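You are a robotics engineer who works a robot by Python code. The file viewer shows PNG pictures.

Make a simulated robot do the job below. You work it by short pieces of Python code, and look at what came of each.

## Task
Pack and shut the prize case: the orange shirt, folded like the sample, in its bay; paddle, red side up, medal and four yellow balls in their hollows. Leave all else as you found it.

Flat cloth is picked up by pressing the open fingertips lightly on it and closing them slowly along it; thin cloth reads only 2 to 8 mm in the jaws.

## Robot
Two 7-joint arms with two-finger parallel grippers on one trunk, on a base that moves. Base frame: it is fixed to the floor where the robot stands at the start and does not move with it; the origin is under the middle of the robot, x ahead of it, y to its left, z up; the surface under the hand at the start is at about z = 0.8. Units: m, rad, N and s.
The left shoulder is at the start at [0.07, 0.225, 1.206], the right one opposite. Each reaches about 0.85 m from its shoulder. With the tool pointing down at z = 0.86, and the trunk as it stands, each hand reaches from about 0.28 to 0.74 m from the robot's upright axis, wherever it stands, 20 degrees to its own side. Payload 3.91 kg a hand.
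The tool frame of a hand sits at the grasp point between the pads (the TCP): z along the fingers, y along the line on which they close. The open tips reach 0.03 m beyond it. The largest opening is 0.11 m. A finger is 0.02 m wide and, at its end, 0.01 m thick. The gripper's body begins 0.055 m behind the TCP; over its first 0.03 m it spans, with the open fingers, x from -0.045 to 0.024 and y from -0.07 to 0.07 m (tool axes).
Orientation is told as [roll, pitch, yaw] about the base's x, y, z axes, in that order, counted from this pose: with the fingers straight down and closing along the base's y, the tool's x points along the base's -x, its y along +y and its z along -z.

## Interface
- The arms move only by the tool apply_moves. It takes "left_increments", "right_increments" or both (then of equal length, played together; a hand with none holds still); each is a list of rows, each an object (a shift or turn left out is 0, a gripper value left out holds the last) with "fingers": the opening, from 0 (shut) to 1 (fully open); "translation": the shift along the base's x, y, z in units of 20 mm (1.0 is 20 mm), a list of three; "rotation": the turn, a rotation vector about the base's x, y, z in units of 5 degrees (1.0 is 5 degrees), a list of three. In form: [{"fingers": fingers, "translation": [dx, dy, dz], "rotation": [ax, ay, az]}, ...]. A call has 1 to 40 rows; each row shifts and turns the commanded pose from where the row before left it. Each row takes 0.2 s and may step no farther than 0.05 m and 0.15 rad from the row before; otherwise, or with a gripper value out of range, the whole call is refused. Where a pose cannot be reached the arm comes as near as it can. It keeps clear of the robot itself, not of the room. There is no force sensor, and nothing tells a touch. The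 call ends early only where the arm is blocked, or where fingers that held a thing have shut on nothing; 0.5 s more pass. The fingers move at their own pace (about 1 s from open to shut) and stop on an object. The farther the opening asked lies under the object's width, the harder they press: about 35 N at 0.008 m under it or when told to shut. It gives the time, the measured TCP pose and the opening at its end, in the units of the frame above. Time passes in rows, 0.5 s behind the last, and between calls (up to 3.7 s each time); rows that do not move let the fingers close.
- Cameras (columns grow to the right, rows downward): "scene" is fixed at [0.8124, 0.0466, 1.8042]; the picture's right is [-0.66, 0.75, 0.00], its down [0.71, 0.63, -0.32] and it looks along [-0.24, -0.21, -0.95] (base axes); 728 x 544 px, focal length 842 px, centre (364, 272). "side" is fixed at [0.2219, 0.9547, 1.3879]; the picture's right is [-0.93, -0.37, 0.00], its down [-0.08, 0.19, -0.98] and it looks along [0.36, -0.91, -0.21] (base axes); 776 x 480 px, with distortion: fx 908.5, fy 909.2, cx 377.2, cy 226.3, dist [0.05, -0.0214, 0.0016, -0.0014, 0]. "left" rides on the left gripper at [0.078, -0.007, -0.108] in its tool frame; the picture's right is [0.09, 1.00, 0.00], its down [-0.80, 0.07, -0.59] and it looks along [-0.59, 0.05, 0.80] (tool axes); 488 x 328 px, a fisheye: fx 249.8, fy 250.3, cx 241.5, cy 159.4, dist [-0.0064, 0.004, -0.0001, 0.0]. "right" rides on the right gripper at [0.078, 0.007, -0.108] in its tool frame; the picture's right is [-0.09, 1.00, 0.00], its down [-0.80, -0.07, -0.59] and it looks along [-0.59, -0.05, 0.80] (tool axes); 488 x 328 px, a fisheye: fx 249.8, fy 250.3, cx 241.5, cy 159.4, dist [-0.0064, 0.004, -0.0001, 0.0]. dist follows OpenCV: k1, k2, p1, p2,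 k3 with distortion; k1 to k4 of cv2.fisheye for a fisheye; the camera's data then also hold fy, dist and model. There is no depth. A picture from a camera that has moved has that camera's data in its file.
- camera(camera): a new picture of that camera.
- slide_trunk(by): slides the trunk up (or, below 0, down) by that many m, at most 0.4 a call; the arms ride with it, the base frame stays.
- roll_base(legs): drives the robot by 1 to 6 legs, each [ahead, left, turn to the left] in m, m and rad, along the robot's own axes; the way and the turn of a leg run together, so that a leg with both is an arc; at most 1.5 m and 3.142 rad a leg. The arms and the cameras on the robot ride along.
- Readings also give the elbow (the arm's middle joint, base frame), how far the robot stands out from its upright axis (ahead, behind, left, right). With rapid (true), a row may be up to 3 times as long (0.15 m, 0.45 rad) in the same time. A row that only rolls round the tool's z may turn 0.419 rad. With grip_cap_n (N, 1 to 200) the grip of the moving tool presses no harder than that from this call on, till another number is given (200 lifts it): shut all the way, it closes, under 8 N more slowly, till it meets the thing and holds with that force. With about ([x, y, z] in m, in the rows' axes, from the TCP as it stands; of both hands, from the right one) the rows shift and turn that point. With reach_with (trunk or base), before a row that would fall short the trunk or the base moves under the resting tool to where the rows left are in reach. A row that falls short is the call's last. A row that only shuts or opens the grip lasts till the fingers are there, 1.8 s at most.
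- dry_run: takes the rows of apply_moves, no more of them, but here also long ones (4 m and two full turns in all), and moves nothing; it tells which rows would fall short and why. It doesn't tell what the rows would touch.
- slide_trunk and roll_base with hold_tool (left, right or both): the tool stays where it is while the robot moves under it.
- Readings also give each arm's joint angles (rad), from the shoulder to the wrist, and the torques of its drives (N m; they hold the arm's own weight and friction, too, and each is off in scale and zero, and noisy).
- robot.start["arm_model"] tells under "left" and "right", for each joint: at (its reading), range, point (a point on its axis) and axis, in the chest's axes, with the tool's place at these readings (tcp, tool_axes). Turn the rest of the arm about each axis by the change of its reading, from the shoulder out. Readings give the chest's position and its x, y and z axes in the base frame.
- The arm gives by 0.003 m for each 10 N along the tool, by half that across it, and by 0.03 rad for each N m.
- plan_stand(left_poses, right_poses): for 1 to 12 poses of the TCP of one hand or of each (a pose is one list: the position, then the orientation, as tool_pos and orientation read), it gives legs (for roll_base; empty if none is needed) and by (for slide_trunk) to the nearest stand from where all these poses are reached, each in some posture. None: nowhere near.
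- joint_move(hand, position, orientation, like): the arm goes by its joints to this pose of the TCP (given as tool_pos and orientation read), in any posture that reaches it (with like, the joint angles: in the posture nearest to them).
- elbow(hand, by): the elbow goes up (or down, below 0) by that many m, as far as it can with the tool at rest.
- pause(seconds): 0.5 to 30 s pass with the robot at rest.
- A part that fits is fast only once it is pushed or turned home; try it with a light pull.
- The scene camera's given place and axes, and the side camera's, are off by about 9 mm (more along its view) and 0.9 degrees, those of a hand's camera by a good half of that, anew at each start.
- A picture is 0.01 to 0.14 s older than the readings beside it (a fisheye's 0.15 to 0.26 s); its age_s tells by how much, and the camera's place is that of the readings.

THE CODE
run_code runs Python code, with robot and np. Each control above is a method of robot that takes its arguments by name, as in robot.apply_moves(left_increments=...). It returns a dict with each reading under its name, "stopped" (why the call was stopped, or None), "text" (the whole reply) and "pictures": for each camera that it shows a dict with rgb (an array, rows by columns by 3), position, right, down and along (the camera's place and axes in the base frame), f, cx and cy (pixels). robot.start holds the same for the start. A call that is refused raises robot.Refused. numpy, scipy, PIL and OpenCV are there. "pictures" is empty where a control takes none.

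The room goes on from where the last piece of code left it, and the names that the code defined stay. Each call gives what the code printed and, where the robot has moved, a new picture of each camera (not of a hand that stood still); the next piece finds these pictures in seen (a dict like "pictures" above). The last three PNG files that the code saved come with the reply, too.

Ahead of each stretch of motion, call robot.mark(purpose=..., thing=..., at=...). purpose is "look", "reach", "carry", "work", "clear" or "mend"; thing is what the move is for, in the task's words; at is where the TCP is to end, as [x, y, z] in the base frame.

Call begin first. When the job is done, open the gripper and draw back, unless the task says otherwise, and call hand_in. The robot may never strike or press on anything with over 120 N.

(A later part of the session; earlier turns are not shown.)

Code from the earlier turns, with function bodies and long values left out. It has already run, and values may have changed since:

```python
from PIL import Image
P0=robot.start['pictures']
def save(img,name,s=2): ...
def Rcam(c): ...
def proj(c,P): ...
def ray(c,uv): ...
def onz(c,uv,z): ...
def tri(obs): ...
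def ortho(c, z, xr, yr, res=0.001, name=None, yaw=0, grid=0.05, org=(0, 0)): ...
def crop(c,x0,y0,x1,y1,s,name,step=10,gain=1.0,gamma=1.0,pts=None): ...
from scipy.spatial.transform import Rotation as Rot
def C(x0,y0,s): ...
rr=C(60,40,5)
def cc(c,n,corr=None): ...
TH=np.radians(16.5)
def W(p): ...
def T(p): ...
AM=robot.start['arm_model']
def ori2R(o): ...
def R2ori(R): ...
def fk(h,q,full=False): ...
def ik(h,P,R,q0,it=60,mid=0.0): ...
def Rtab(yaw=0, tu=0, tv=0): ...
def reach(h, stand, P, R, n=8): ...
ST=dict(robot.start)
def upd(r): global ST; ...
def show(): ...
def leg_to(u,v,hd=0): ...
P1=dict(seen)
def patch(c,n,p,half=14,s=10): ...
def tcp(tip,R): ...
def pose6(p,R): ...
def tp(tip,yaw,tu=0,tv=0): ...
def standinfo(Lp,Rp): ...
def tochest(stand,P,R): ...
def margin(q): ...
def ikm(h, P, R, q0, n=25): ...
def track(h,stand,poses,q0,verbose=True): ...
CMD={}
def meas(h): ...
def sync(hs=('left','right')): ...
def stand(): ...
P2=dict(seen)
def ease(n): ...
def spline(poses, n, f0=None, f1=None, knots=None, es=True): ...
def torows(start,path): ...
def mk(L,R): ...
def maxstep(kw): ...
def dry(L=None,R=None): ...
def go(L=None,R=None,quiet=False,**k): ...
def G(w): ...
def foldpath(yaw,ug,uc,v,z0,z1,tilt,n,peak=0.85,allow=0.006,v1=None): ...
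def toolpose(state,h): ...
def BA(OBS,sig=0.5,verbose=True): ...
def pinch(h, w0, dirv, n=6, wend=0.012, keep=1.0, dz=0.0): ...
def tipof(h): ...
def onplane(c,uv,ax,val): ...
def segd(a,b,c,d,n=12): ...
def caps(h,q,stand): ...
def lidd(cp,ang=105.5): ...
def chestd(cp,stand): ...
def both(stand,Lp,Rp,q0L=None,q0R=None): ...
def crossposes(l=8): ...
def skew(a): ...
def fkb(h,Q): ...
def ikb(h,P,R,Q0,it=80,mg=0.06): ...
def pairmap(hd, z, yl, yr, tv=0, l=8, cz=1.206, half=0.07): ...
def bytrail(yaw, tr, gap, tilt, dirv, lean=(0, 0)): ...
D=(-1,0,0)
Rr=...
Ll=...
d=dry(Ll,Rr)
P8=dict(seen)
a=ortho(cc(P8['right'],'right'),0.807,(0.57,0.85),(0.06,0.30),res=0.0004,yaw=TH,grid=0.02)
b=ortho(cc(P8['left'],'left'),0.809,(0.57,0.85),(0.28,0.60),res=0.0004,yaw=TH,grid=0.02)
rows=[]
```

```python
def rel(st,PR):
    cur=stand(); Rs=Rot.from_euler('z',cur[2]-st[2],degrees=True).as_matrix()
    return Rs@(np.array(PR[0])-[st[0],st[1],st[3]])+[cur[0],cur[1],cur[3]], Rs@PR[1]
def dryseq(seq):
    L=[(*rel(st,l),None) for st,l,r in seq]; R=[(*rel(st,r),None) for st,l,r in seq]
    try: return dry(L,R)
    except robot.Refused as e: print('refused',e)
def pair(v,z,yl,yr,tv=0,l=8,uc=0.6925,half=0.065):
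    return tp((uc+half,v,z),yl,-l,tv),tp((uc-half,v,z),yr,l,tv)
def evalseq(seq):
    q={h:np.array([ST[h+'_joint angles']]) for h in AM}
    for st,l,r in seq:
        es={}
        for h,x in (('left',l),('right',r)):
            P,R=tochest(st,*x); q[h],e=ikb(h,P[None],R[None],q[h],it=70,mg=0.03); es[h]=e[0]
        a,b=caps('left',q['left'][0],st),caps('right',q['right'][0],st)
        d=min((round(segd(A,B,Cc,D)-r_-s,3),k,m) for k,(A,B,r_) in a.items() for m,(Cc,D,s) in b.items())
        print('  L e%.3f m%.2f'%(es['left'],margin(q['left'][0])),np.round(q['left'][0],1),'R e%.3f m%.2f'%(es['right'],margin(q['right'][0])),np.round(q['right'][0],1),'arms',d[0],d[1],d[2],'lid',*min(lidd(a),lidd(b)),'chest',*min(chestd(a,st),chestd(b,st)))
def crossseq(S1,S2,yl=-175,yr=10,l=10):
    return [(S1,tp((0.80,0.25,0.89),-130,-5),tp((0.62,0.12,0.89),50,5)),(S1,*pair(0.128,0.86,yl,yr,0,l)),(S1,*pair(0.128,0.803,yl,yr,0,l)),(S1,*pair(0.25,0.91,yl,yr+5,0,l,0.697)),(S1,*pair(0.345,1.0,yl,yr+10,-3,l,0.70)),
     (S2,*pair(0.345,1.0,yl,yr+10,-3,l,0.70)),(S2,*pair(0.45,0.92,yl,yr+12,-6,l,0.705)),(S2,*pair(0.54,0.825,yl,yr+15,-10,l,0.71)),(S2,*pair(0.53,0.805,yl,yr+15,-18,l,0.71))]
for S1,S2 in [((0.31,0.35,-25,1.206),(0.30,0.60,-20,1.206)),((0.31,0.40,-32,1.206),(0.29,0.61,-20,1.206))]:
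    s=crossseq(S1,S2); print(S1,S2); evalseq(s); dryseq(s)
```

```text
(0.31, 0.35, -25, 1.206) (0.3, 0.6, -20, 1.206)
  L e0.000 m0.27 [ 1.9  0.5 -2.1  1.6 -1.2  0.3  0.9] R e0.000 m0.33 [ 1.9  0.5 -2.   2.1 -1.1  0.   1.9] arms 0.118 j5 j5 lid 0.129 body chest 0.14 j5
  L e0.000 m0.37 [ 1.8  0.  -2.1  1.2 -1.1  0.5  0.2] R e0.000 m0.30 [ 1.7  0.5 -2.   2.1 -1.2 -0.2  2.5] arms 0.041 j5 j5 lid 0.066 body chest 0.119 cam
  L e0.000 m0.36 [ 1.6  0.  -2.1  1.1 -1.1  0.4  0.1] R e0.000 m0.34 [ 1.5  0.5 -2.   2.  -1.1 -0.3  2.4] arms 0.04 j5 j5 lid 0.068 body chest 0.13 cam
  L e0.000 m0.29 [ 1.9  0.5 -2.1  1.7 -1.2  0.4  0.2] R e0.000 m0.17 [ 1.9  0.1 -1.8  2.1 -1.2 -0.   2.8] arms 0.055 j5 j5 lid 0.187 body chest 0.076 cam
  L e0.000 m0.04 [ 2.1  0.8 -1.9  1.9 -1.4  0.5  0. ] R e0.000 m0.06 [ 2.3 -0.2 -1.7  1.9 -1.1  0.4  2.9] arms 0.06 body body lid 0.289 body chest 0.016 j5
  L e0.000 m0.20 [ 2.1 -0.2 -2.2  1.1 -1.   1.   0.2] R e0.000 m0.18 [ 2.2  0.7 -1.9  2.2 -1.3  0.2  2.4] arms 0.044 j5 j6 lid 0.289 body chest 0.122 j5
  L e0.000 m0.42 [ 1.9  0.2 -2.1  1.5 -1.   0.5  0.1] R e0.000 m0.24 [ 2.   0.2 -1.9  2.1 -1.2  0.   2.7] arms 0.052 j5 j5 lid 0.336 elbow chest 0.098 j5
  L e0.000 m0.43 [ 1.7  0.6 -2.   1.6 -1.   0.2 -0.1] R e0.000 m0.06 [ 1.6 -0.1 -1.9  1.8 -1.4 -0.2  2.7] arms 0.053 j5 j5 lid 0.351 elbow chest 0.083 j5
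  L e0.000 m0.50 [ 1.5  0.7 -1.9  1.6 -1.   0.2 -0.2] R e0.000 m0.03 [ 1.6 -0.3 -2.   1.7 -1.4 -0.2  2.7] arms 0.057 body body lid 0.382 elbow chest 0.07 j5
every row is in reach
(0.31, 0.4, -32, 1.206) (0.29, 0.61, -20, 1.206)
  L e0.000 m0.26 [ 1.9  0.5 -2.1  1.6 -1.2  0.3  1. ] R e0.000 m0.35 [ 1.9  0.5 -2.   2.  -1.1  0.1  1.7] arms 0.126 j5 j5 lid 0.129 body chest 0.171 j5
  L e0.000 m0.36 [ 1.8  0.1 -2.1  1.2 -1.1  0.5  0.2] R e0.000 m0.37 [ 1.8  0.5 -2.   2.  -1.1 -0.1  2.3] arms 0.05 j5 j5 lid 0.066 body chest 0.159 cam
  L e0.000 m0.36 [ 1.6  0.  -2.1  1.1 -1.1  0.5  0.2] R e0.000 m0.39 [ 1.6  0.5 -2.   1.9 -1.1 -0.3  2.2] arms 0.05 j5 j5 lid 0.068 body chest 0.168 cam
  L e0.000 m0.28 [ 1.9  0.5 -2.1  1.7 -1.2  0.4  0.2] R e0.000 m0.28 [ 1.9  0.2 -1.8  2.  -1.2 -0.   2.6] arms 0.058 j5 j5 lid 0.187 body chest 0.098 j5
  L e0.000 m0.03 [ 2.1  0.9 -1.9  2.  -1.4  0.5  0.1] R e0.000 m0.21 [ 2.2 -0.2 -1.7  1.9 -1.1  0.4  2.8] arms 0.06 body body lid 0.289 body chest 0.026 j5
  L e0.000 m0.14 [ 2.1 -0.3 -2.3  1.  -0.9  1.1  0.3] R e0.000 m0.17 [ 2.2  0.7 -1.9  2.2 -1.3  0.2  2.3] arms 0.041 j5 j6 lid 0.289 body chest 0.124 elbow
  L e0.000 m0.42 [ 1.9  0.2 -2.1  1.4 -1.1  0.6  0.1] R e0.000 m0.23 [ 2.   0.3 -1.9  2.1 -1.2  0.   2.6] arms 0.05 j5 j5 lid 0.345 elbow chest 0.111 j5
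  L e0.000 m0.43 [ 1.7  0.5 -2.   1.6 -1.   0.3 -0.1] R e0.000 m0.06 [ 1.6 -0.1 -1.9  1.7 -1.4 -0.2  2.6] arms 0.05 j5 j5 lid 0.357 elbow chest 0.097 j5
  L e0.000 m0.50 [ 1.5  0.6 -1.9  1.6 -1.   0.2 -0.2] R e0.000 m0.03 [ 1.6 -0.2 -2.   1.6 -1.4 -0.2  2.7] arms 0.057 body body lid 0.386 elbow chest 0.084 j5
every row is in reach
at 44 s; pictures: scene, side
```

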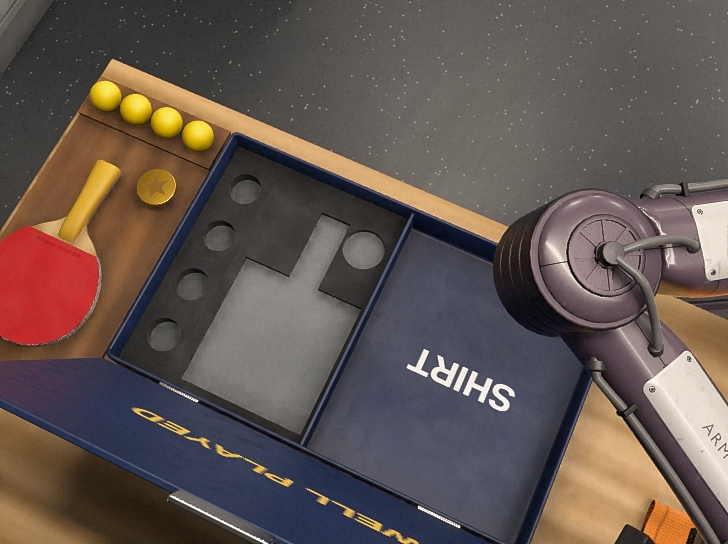

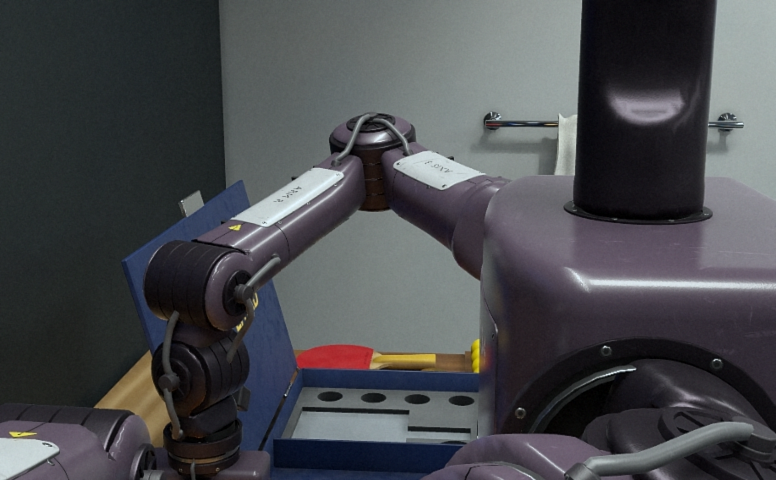

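```python
def pairg(c,z,rot,yl,yr,tilt=0,l=10,half=0.065):
    # pair centred at c=(u,v); rot: turn of the whole pair about z (0: hands in line along u); tilt: fingers lean along the pair's own +v
    Rz=Rot.from_euler('z',rot,degrees=True).as_matrix(); out=[]
    for s,y in ((1,yl),(-1,yr)):
        R=Rz@Rtab(y,-s*l,tilt); out.append((tcp(np.array([c[0],c[1],z])+Rz@[s*half,0,0],R),R))
    return tuple(out)
S1=(0.30,0.43,-32,1.206); S2=(0.29,0.61,-22,1.206); S3=(0.10,-0.157,0,1.206)
s=crossseq(S1,S2)
s+=[(S2,*pairg((0.71,0.45),0.92,0,-175,25,-10)),(S2,*pairg((0.71,0.37),1.02,0,-175,25,0)),(S2,*pairg((0.69,0.40),1.10,30,-175,25,0)),(S2,*pairg((0.68,0.45),1.10,68,-175,25,0)),
    (S3,*pairg((0.46,-0.157),1.10,90,-175,25,0)),(S3,*pairg((0.45,-0.157),1.02,90,-175,25,0)),(S3,*pairg((0.56,-0.157),0.93,90,-175,20,0)),(S3,*pairg((0.645,-0.157),0.83,90,-175,15,0)),(S3,*pairg((0.69,-0.157),0.83,90,-175,15,-12))]
evalseq(s); dryseq(s);
```

```text
L e0.000 m0.26 [ 1.8  0.4 -2.1  1.5 -1.2  0.4  0.9] R e0.000 m0.33 [ 1.9  0.5 -2.   2.  -1.1  0.1  1.5] arms 0.125 j5 j5 lid 0.129 body chest 0.196 j5
  L e0.000 m0.32 [ 1.7 -0.1 -2.2  1.  -1.1  0.7  0.2] R e0.000 m0.37 [ 1.8  0.6 -2.   2.  -1.1 -0.1  2.2] arms 0.047 j5 j5 lid 0.066 body chest 0.169 elbow
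  L e0.000 m0.29 [ 1.6 -0.1 -2.2  0.8 -1.1  0.6  0.1] R e0.000 m0.40 [ 1.6  0.6 -2.   1.9 -1.1 -0.2  2.1] arms 0.046 j5 j5 lid 0.068 body chest 0.172 elbow
  L e0.000 m0.30 [ 1.9  0.4 -2.1  1.6 -1.2  0.5  0.2] R e0.000 m0.32 [ 1.9  0.2 -1.9  2.  -1.1  0.   2.5] arms 0.056 j5 j5 lid 0.187 body chest 0.12 j5
  L e0.000 m0.09 [ 2.1  0.8 -2.   1.9 -1.4  0.5  0.1] R e0.000 m0.29 [ 2.2 -0.1 -1.8  1.9 -1.1  0.3  2.7] arms 0.06 body body lid 0.289 body chest 0.05 j5
  L e0.000 m0.20 [ 2.1 -0.2 -2.3  1.  -1.   1.   0.2] R e0.000 m0.19 [ 2.2  0.6 -1.9  2.2 -1.3  0.2  2.3] arms 0.043 j5 j6 lid 0.289 body chest 0.13 elbow
  L e0.000 m0.41 [ 1.9  0.3 -2.1  1.5 -1.1  0.6  0.1] R e0.000 m0.24 [ 2.   0.2 -1.9  2.1 -1.2  0.   2.6] arms 0.052 j5 j5 lid 0.352 elbow chest 0.111 j5
  L e0.000 m0.43 [ 1.7  0.6 -2.   1.6 -1.   0.3 -0.1] R e0.000 m0.06 [ 1.6 -0.1 -1.9  1.7 -1.4 -0.2  2.6] arms 0.052 j5 j5 lid 0.362 elbow chest 0.093 j5
  L e0.000 m0.50 [ 1.5  0.7 -1.9  1.6 -1.   0.2 -0.2] R e0.000 m0.03 [ 1.6 -0.3 -2.   1.6 -1.4 -0.2  2.6] arms 0.057 body body lid 0.391 elbow chest 0.08 j5
  L e0.000 m0.42 [ 1.9  0.3 -2.   1.5 -1.   0.5  0.1] R e0.000 m0.16 [ 2.   0.2 -1.9  2.  -1.3  0.   2.6] arms 0.055 j5 j5 lid 0.354 elbow chest 0.109 j5
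  L e0.000 m0.18 [ 2.2 -0.2 -2.4  1.1 -0.9  1.1  0.3] R e0.000 m0.21 [ 2.2  0.6 -1.9  2.1 -1.3  0.3  2.3] arms 0.039 j5 j6 lid 0.308 body chest 0.125 elbow
  L e0.000 m0.40 [ 2.4  0.1 -2.2  1.5 -1.1  1.   0.8] R e0.000 m0.14 [ 2.4  0.7 -1.8  2.1 -1.3  0.6  1.7] arms 0.057 body body lid 0.358 body chest 0.14 j5
  L e0.000 m0.28 [ 2.4  0.5 -2.   1.9 -1.2  0.7  1.5] R e0.000 m0.26 [ 2.4  0.6 -1.9  1.9 -1.2  0.7  1. ] arms 0.057 body body lid 0.322 cam chest 0.173 j5
  L e0.000 m0.25 [ 2.4  0.6 -1.8  2.1 -1.2  0.7  1.7] R e0.000 m0.26 [ 2.4  0.7 -1.8  2.2 -1.2  0.7  1.2] arms 0.057 body body lid 0.271 body chest 0.113 j5
  L e0.000 m0.25 [ 2.3  0.6 -1.9  2.3 -1.1  0.5  1.8] R e0.000 m0.25 [ 2.3  0.6 -1.9  2.3 -1.1  0.5  1.2] arms 0.057 body body lid 0.259 body chest 0.106 j5
  L e0.000 m0.41 [ 2.   0.5 -2.   1.8 -1.1  0.3  1.4] R e0.000 m0.41 [ 2.   0.5 -2.   1.8 -1.1  0.3  1. ] arms 0.06 body body lid 0.129 body chest 0.216 fore
  L e0.000 m0.43 [ 1.6  0.4 -2.   1.3 -1.   0.3  1.1] R e0.000 m0.43 [ 1.6  0.4 -2.   1.3 -1.   0.3  0.8] arms 0.064 body body lid 0.021 body chest 0.219 elbow
  L e0.000 m0.46 [ 1.6  0.4 -1.9  1.3 -1.  -0.   1. ] R e0.000 m0.47 [ 1.6  0.4 -1.9  1.3 -1.  -0.   0.7] arms 0.064 body body lid 0.004 body chest 0.227 elbow
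every row is in reach
at 44 s; pictures: scene, side
```

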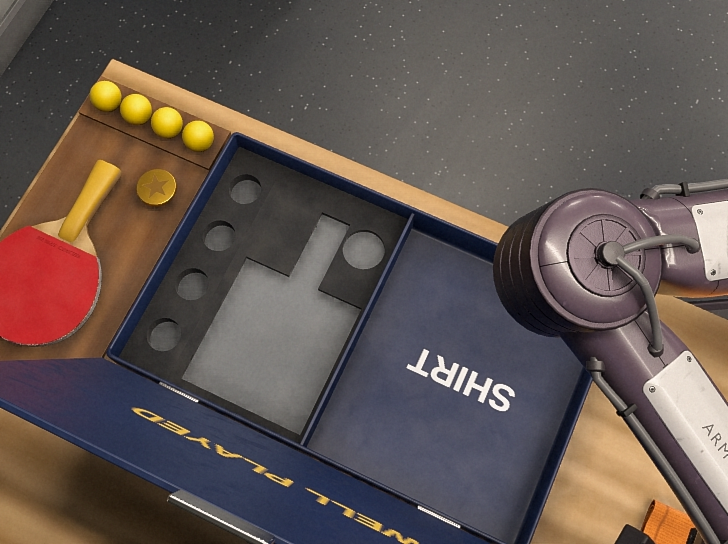

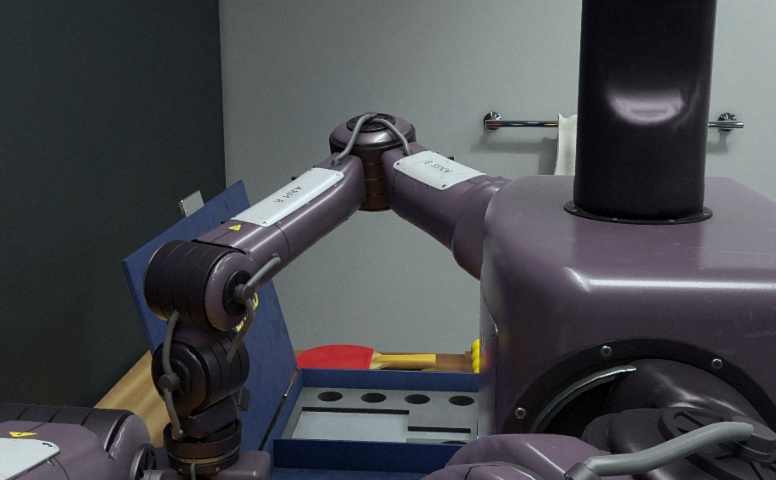

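```python
robot.mark(purpose='reach',thing='orange shirt, hem',at=W([0.6925,0.128,0.835]).tolist())
r=upd(robot.roll_base(legs=[leg_to(*S1[:3])])); show(); sync()
l,rr_=pair(0.128,0.835,-176,6,0,10,0.691,0.065)
LA=spline([CMD['left'],tp((0.765,0.20,0.885),-160,-8),l],12,f1=G(0.04))
RA=spline([CMD['right'],tp((0.595,0.105,0.88),20,8),rr_],12,f1=G(0.04))
print(maxstep(mk(LA,RA)))
d=dry(LA,RA)
if 'every row' in d['text']: r=go(LA,RA)
```

```text
left T pos [0.6648 0.3473 0.9153] ori [   0.     0.  -121.8] gap 0.0365 q [1.878, 0.658, -1.995, 2.236, -1.239, 0.045, 1.536] elb [0.77 0.6  1.27]
right T pos [0.5067 0.0356 0.9155] ori [-0.1  0.  58.2] gap 0.0365 q [1.904, 0.986, -2.049, 2.183, -1.304, 0.031, 1.161] elb [ 0.26 -0.1   1.26]
base [0.3024 0.4256] -31.8 chest z 1.2057 t 46.4
{'left_increments': (np.float64(0.027), np.float64(0.102), 12), 'right_increments': (np.float64(0.017), np.float64(0.101), 12)}
every row is in reach
left at [0.7603 0.1281 0.8647] err mm [-0.9  0.1  0.2] deg [0.1 0.1 0.1] gap 0.0405 q [1.702, -0.059, -2.192, 1.0, -1.061, 0.611, 0.197] tq [19.87, 1.33, 5.01, -3.41, -0.14, 0.33, 0.11]
right at [0.62   0.1286 0.8644] err mm [-0.8  0.6 -0.1] deg [-0.  -0.1 -0. ] gap 0.0405 q [1.635, 0.585, -1.92, 1.97, -1.136, -0.202, 2.26] tq [15.04, -0.32, 7.78, 0.57, 0.27, -0.06, 0.04]
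at 49 s; pictures: scene, right, left, side
```

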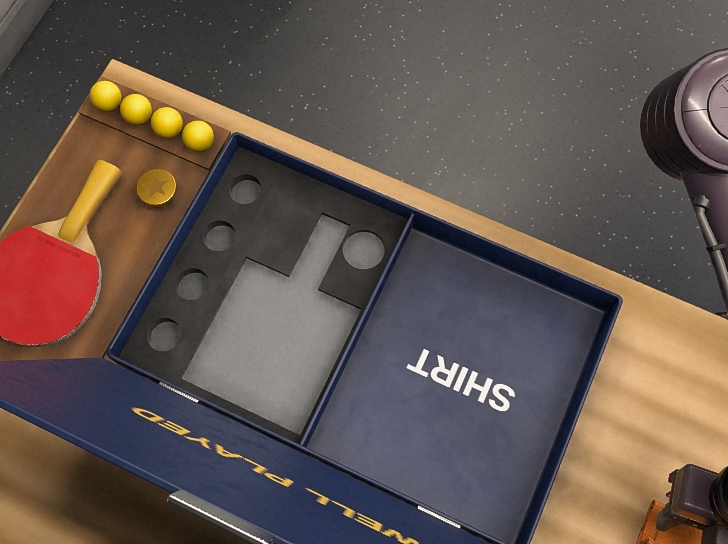

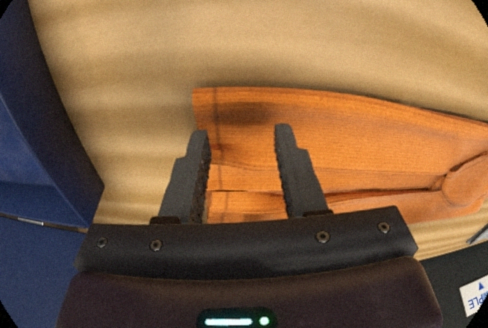

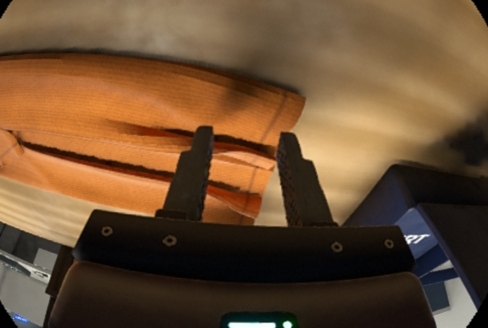

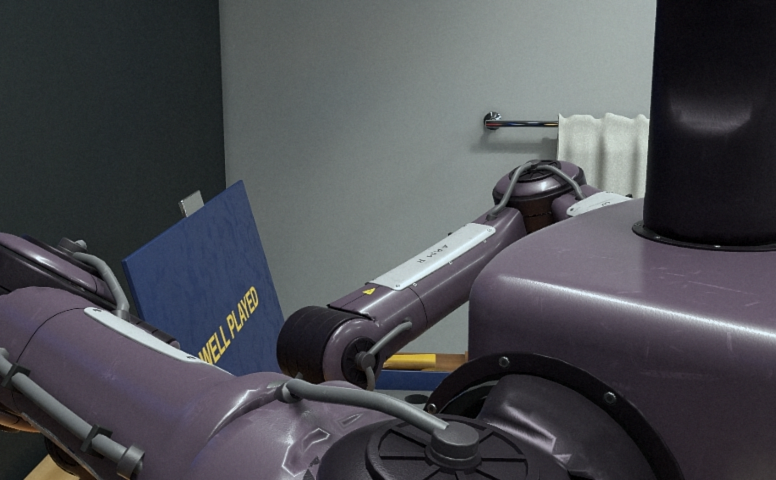

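```python
P9=dict(seen)
a=ortho(cc(P9['right'],'right'),0.807,(0.57,0.83),(0.06,0.42),res=0.0005,yaw=TH,grid=0.02)
b=ortho(cc(P9['left'],'left'),0.807,(0.57,0.83),(0.06,0.42),res=0.0005,yaw=TH,grid=0.02)
Image.fromarray(np.hstack([b,a])).save('a.png')
crop(P9['left'],100,50,330,230,6,'b.png');
```

```text
at 49 s; pictures: a.png, b.png
```

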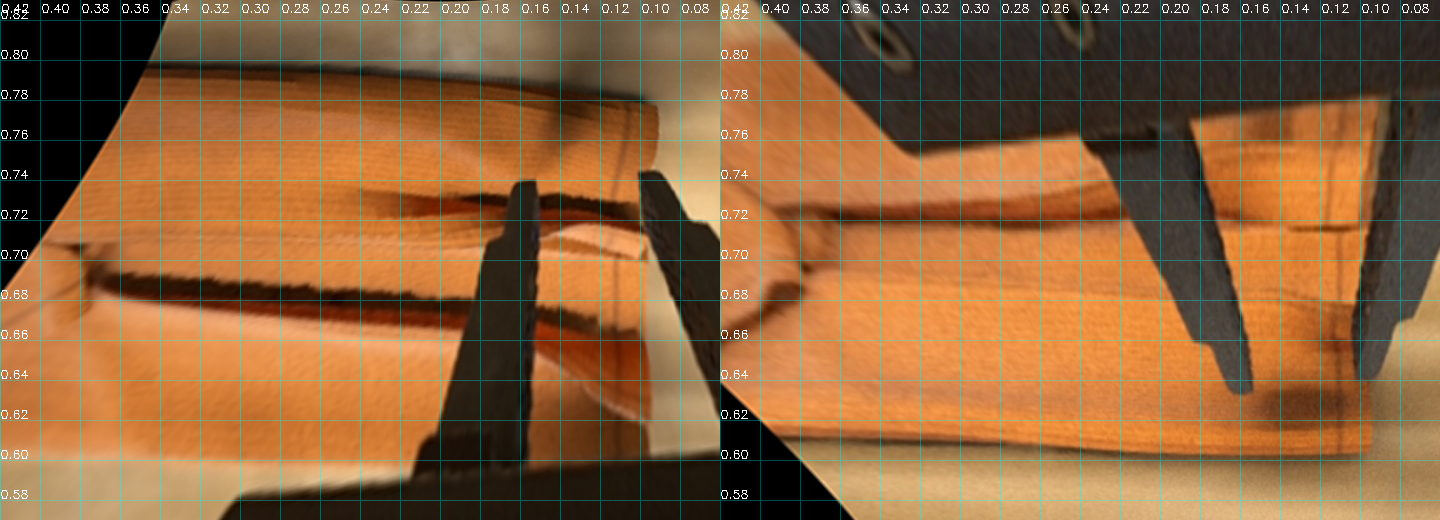

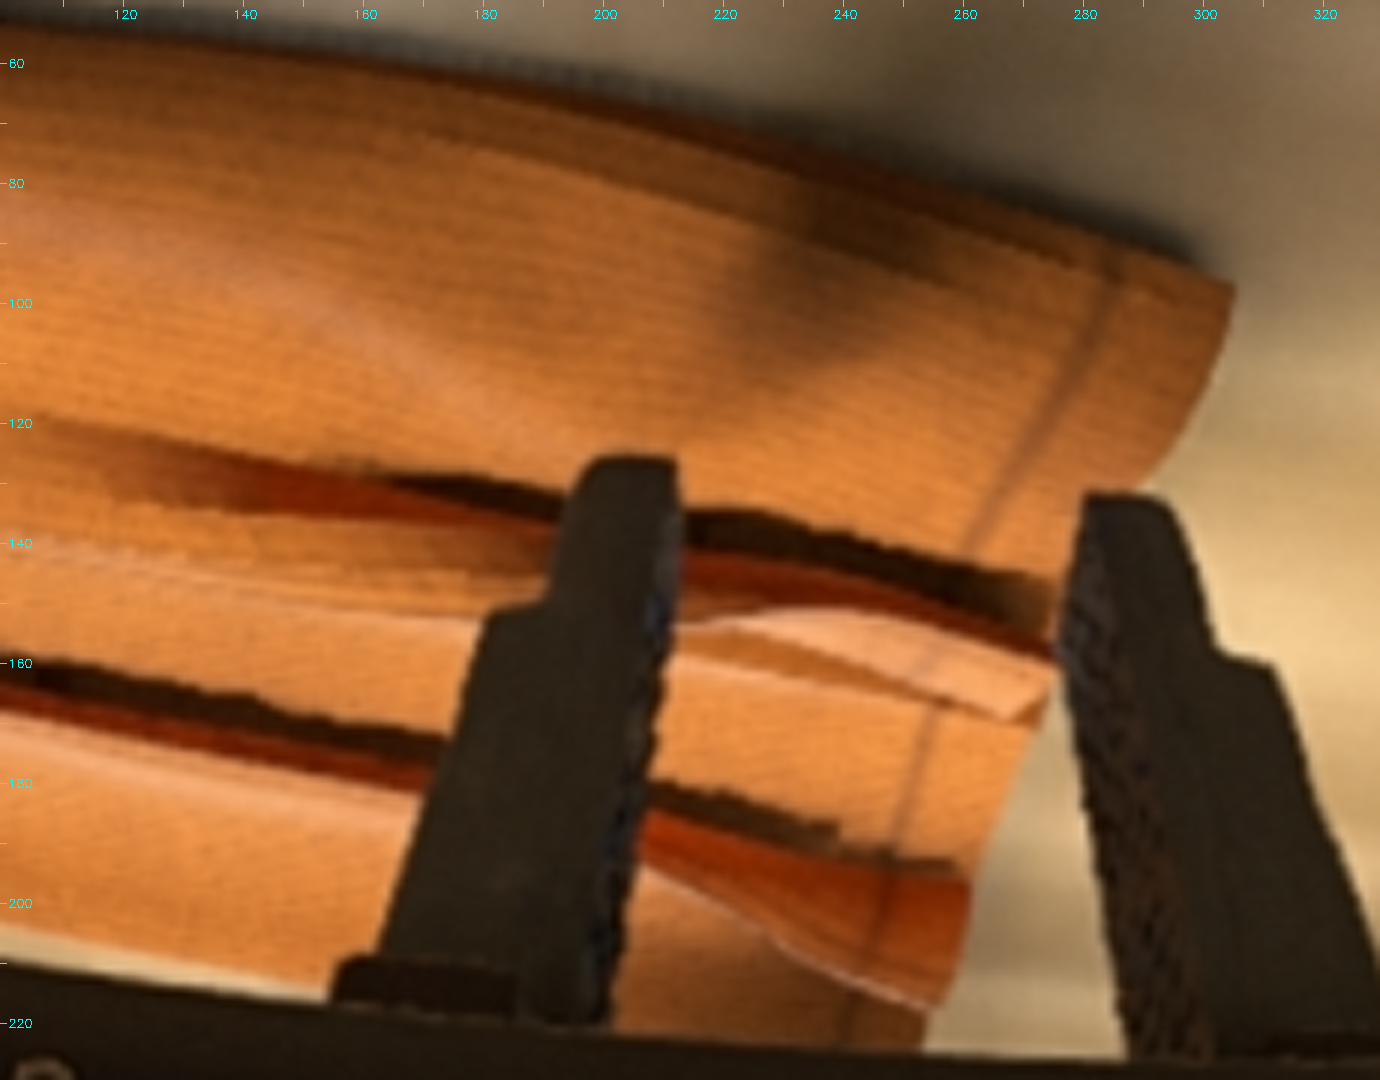

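```python
l,rr_=pair(0.127,0.8025,-176,6,0,10,0.691,0.065)
r=go(spline([CMD['left'],l],6),spline([CMD['right'],rr_],6))
dl=meas('left')[0][2]-CMD['left'][0][2]; dr=meas('right')[0][2]-CMD['right'][0][2]
if dl>0.0017 and dr>0.0017:
    robot.mark(purpose='work',thing='orange shirt: pinch the hem and fold it up to the collar',at=W([0.71,0.54,0.85]).tolist())
    r=go(pinch('left',0.0405,(0,1,0),n=5,wend=0.014),pinch('right',0.0405,(0,1,0),n=5,wend=0.014))
```

```text
left at [0.7613 0.1271 0.8354] err mm [0.  0.1 3.4] deg [-0.2 -0.1  0.2] gap 0.0403 q [1.635, -0.087, -2.222, 0.934, -1.025, 0.597, 0.183] tq [15.71, -0.11, 2.53, -3.01, -0.22, 0.17, 0.07]
right at [0.6202 0.1274 0.8354] err mm [-0.6  0.4  3.4] deg [-0.  -0.3 -0. ] gap 0.0405 q [1.588, 0.565, -1.97, 1.92, -1.066, -0.243, 2.217] tq [11.05, -1.63, 5.09, -0.18, 0.08, 0.14, -0.01]
left at [0.7606 0.1425 0.8357] err mm [-0.6 -2.3  3.7] deg [-0.5 -0.  -0.2] gap 0.0072 q [1.653, -0.012, -2.194, 1.042, -1.018, 0.543, 0.194] tq [15.32, 1.25, 2.32, -1.9, -0.88, 0.19, 0.13]
right at [0.6204 0.1441 0.8356] err mm [-0.4 -0.6  3.6] deg [-0.2 -0.1 -0.1] gap 0.0061 q [1.578, 0.522, -1.955, 1.929, -1.091, -0.258, 2.274] tq [11.73, -1.99, 6.13, 1.01, 0.43, 0.22, 0.06]
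at 53 s; pictures: scene, right, left, side
```

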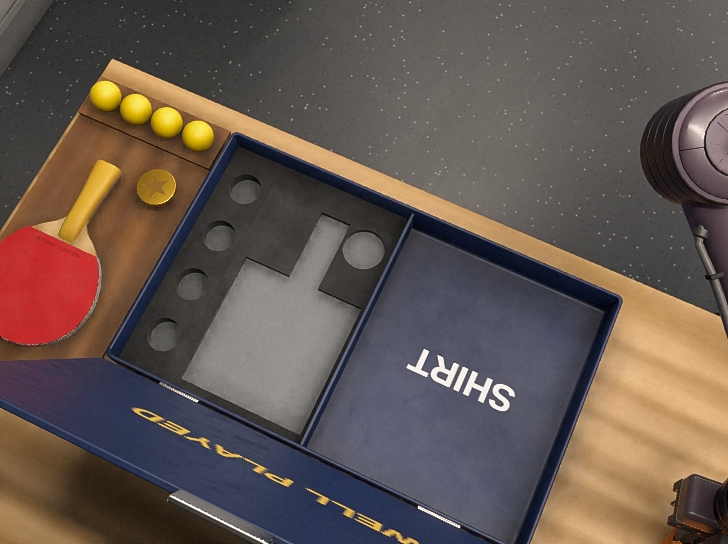

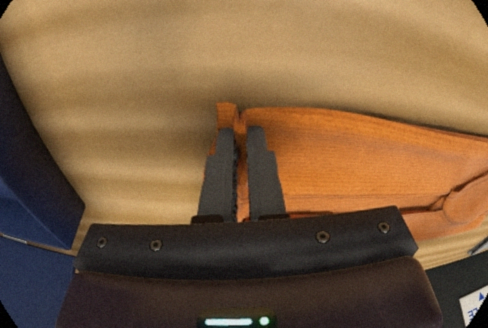

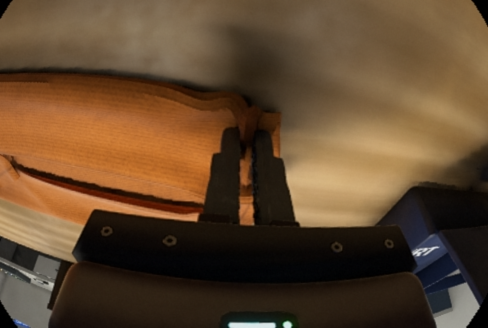

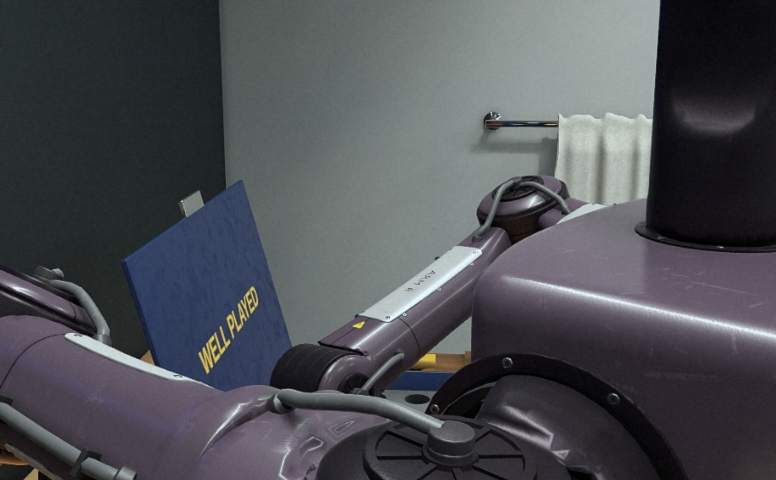

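```python
VG=0.145; VC=0.349; LL=VC-VG
def crosspt(s,vend=0.541,zend=0.824,uend=0.708):
    a=np.pi*s; x=0.65*s+0.35*(1-np.cos(a))/2
    z=0.804+(zend-0.804)*s**2+0.92*LL*(0.4*np.sin(a)+0.6*(1-abs(2*s-1)))
    return pair(VG+(vend-VG)*x,z,-176+4*s,6+17*s,-10*s**2,10,0.691+(uend-0.691)*s,0.065+0.002*min(1,3*s))
pp=[crosspt(0.5*e) for e in ease(14)]
L=[(*p[0],None) for p in pp]; R=[(*p[1],None) for p in pp]
print(maxstep(mk(L,R)))
d=dry(L,R)
if 'every row' in d['text']: r=go(L,R)
```

```text
{'left_increments': (np.float64(0.026), np.float64(0.005), 14), 'right_increments': (np.float64(0.026), np.float64(0.015), 14)}
every row is in reach
left at [0.7718 0.3443 1.0261] err mm [ 0.1 -0.  -0.1] deg [-0.  -0.  -0.2] gap 0.0072 q [2.201, 0.738, -2.11, 1.888, -1.279, 0.567, 0.183] tq [14.16, -1.65, 6.46, -3.07, -0.24, 0.27, 0.08]
right at [0.6265 0.3451 1.0267] err mm [-0.8  0.8  0.5] deg [-0.   0.1  0.2] gap 0.0051 q [2.131, -0.058, -1.686, 1.951, -1.244, 0.283, 2.806] tq [11.58, 3.02, 6.79, -3.64, -0.07, -0.02, -0.02]
at 57 s; pictures: scene, right, left, side
```

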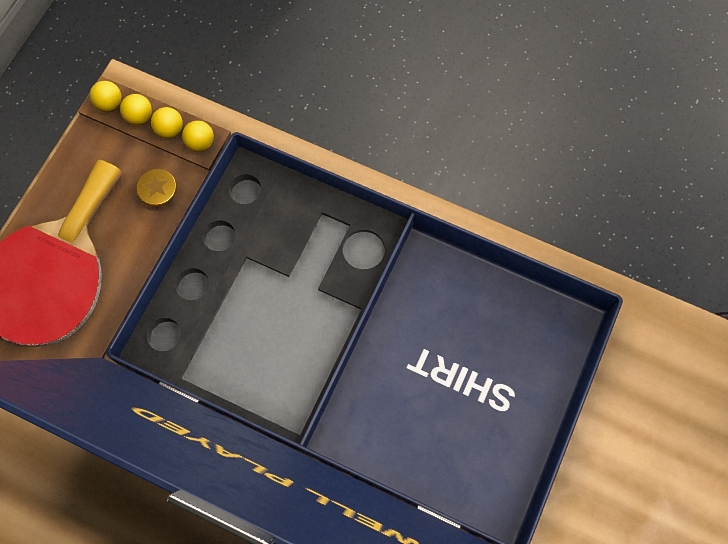

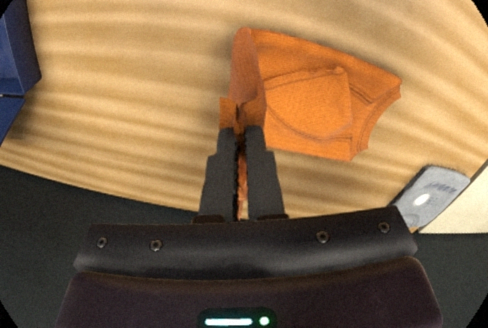

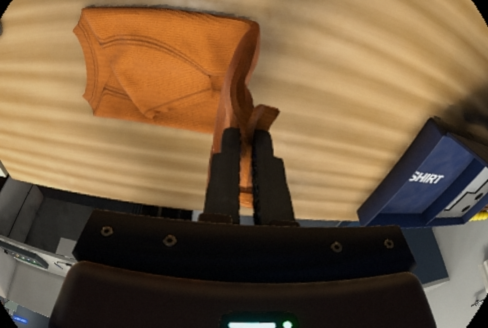

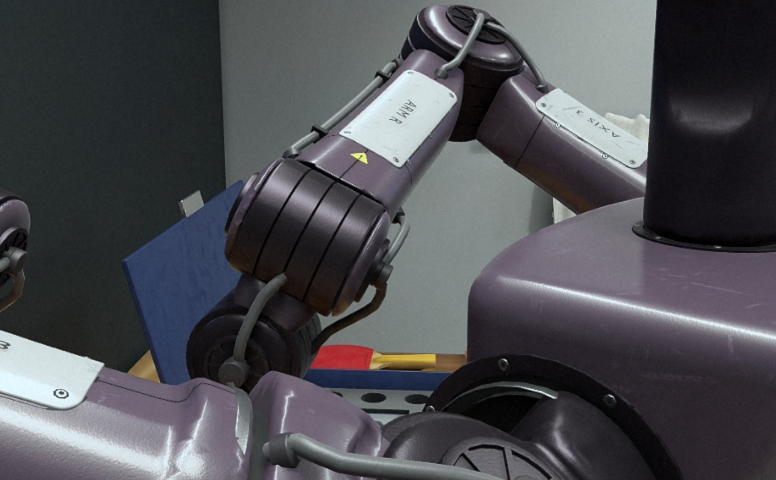

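```python
P10=dict(seen)
c=cc(P0['right'],'right')
for uv in (rr(555,42),rr(575,68),rr(437,137)): print([np.round(T(onz(c,uv,z)),3) for z in (0.0,0.04,0.2)])
a=ortho(cc(P10['right'],'right'),0.807,(0.57,0.85),(0.30,0.63),res=0.0005,yaw=TH,grid=0.02)
b=ortho(cc(P10['left'],'left'),0.807,(0.57,0.85),(0.30,0.63),res=0.0005,yaw=TH,grid=0.02)
Image.fromarray(np.hstack([b,a])).save('a.png')
crop(P0['right'],130,20,200,80,12,'b.png',gamma=0.5);
```

```text
[array([ 0.394, -0.7  ,  0.   ]), array([ 0.392, -0.687,  0.04 ]), array([ 0.382, -0.637,  0.2  ])]
[array([ 0.428, -0.693,  0.   ]), array([ 0.425, -0.681,  0.04 ]), array([ 0.411, -0.631,  0.2  ])]
[array([ 0.427, -0.865,  0.   ]), array([ 0.424, -0.848,  0.04 ]), array([ 0.409, -0.776,  0.2  ])]
at 57 s; pictures: a.png, b.png
```

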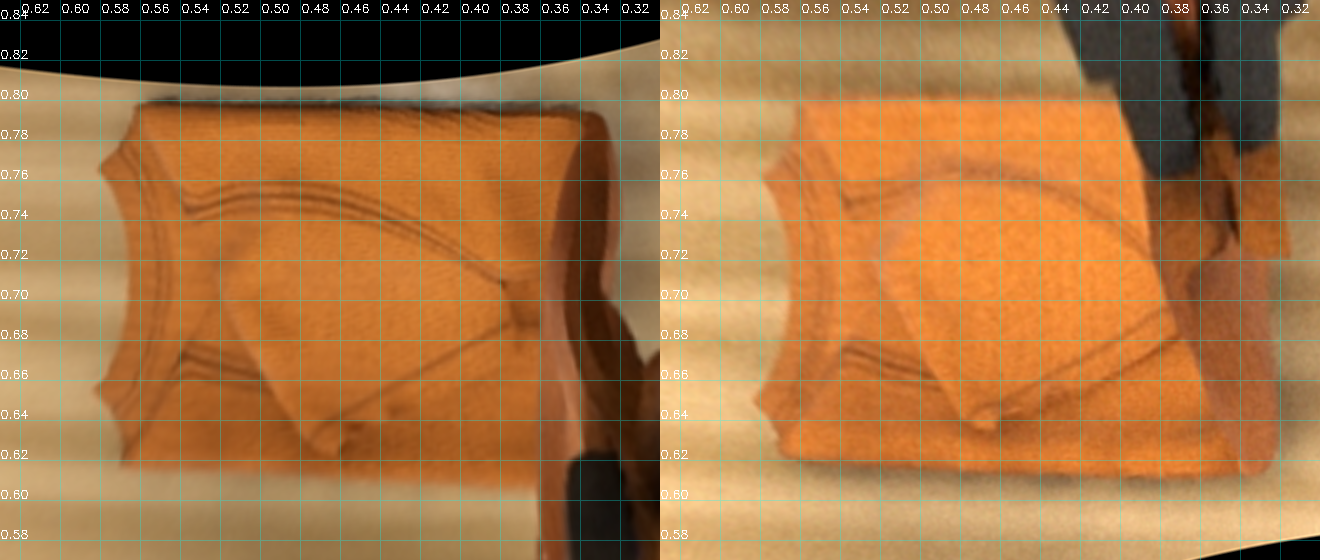

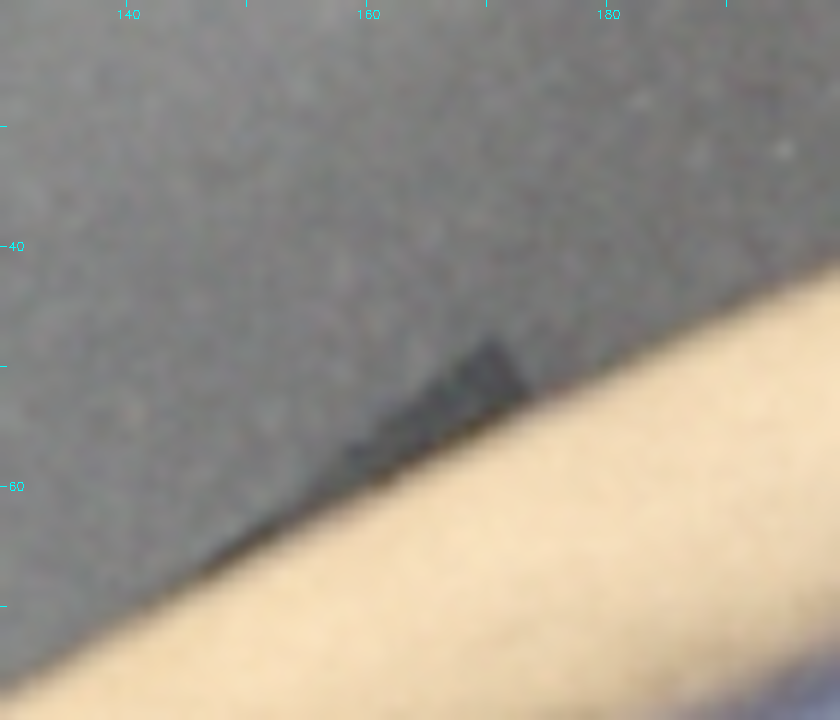

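```python
S2=(0.285,0.60,-20,1.206)
s=[(S2,*crosspt(x)) for x in (0.5,0.6,0.7,0.8,0.9,1.0)]+[(S2,*pair(0.545,0.805,-172,23,-10,10,0.708,0.067)),(S2,*pair(0.53,0.805,-172,23,-18,10,0.708,0.067))]
d=dryseq(s)
if d and 'every row' in d['text']:
    r=upd(robot.roll_base(legs=[leg_to(*S2[:3])],hold_tool='both')); show()
    for h in CMD: print(h,np.round(meas(h)[0]-CMD[h][0],4))
```

```text
every row is in reach
left T pos [0.7708 0.3385 1.0264] ori [   1.6  -10.4 -174.6] gap 0.0072 q [2.004, -0.246, -2.194, 0.878, -1.218, 0.958, 0.026] elb [0.64 0.61 1.32]
right T pos [0.6251 0.3399 1.0257] ori [-4.8 -9.  15. ] gap 0.0051 q [2.169, 0.684, -1.922, 2.204, -1.297, 0.215, 2.459] elb [0.4  0.13 1.34]
base [0.283  0.5986] -20.4 chest z 1.2058 t 60.9
left [-0.0009 -0.0058  0.0002]
right [-0.0022 -0.0044 -0.0005]
at 61 s; pictures: scene, right, left, side
```

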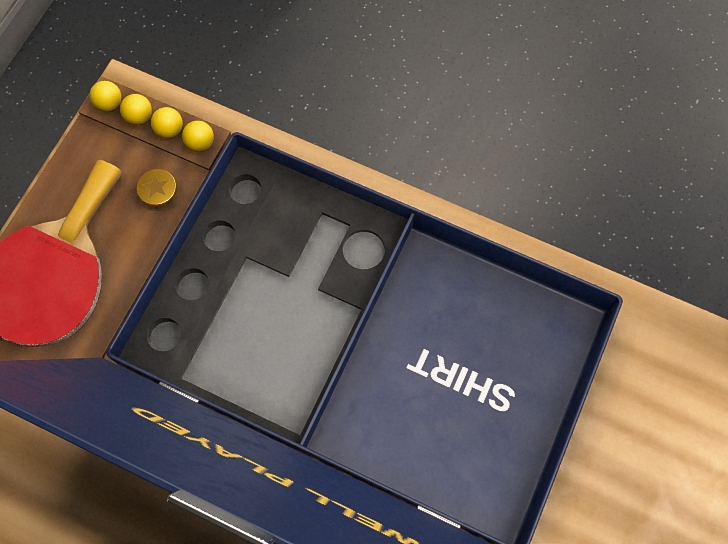

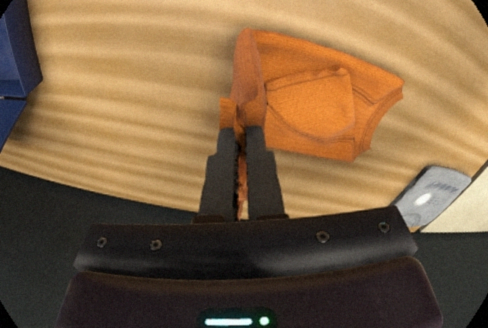

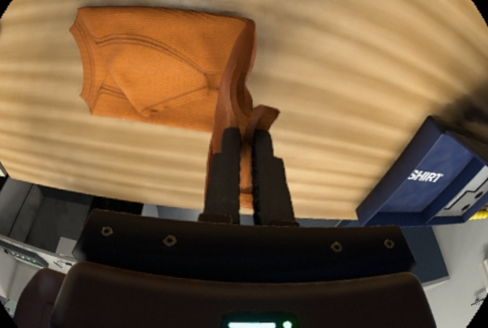

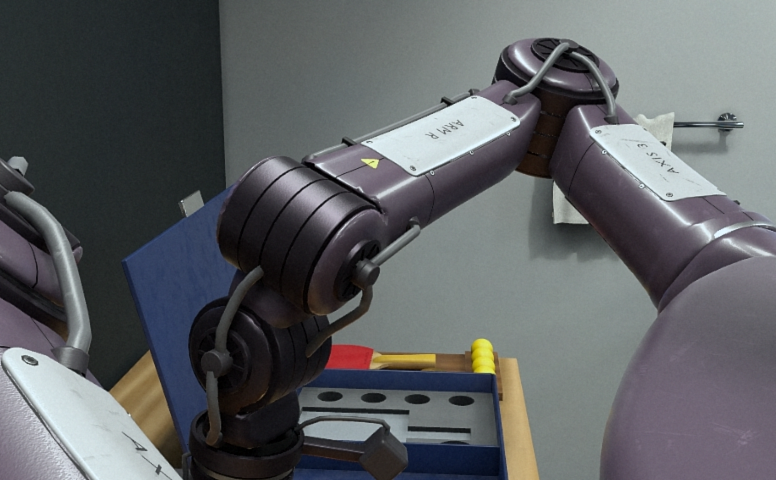

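```python
sync()
pp=[crosspt(0.5+0.5*e,vend=0.535,zend=0.824,uend=0.709) for e in ease(14)]
L=[(*p[0],None) for p in pp]; R=[(*p[1],None) for p in pp]
print(maxstep(mk(L,R)))
d=dry(L,R)
if 'every row' in d['text']: r=go(L,R)
```

```text
{'left_increments': (np.float64(0.024), np.float64(0.012), 14), 'right_increments': (np.float64(0.024), np.float64(0.019), 14)}
every row is in reach
left at [0.7804 0.5428 0.853 ] err mm [-0.8  2.7 -0.1] deg [-0.1 -0.   0.1] gap 0.007 q [1.775, 0.536, -2.182, 1.627, -0.901, 0.34, 0.021] tq [16.66, -0.67, 6.37, -2.0, -0.11, 0.43, 0.07]
right at [0.6374 0.5416 0.8536] err mm [0.6 1.5 0.5] deg [-0.   0.   0.1] gap 0.0051 q [1.803, -0.227, -2.058, 1.772, -1.183, -0.051, 2.772] tq [13.07, 1.55, 6.75, -1.19, -0.1, -0.12, -0.07]
at 64 s; pictures: scene, right, left, side
```

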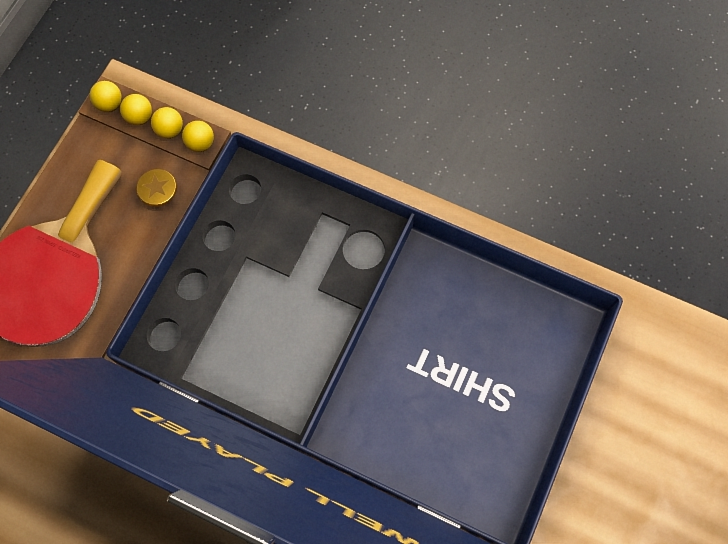

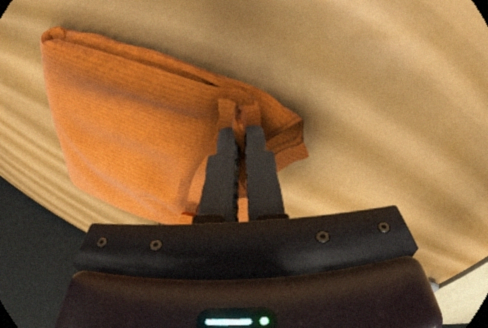

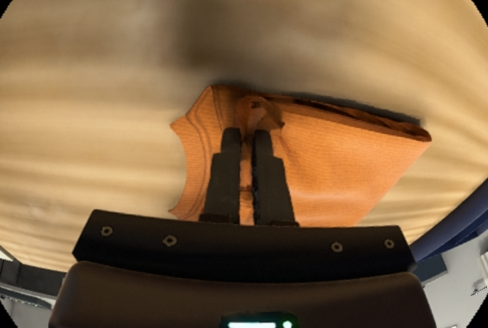

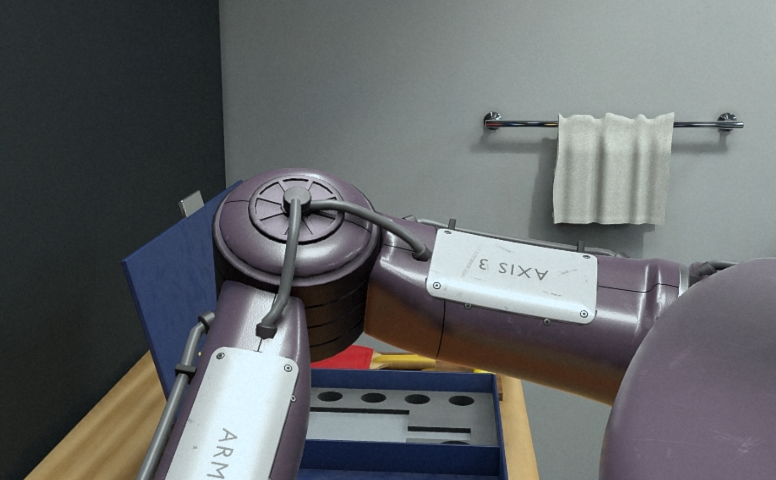

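```python
P11=dict(seen)
a=ortho(cc(P11['right'],'right'),0.808,(0.57,0.85),(0.30,0.63),res=0.0005,yaw=TH,grid=0.02)
b=ortho(cc(P11['left'],'left'),0.808,(0.57,0.85),(0.30,0.63),res=0.0005,yaw=TH,grid=0.02)
Image.fromarray(np.hstack([b,a])).save('a.png')
Image.fromarray(np.hstack([crop(P11['left'],160,70,310,230,5,None),crop(P11['right'],170,70,320,230,5,None)])).save('b.png')
```

```text
at 64 s; pictures: a.png, b.png
```

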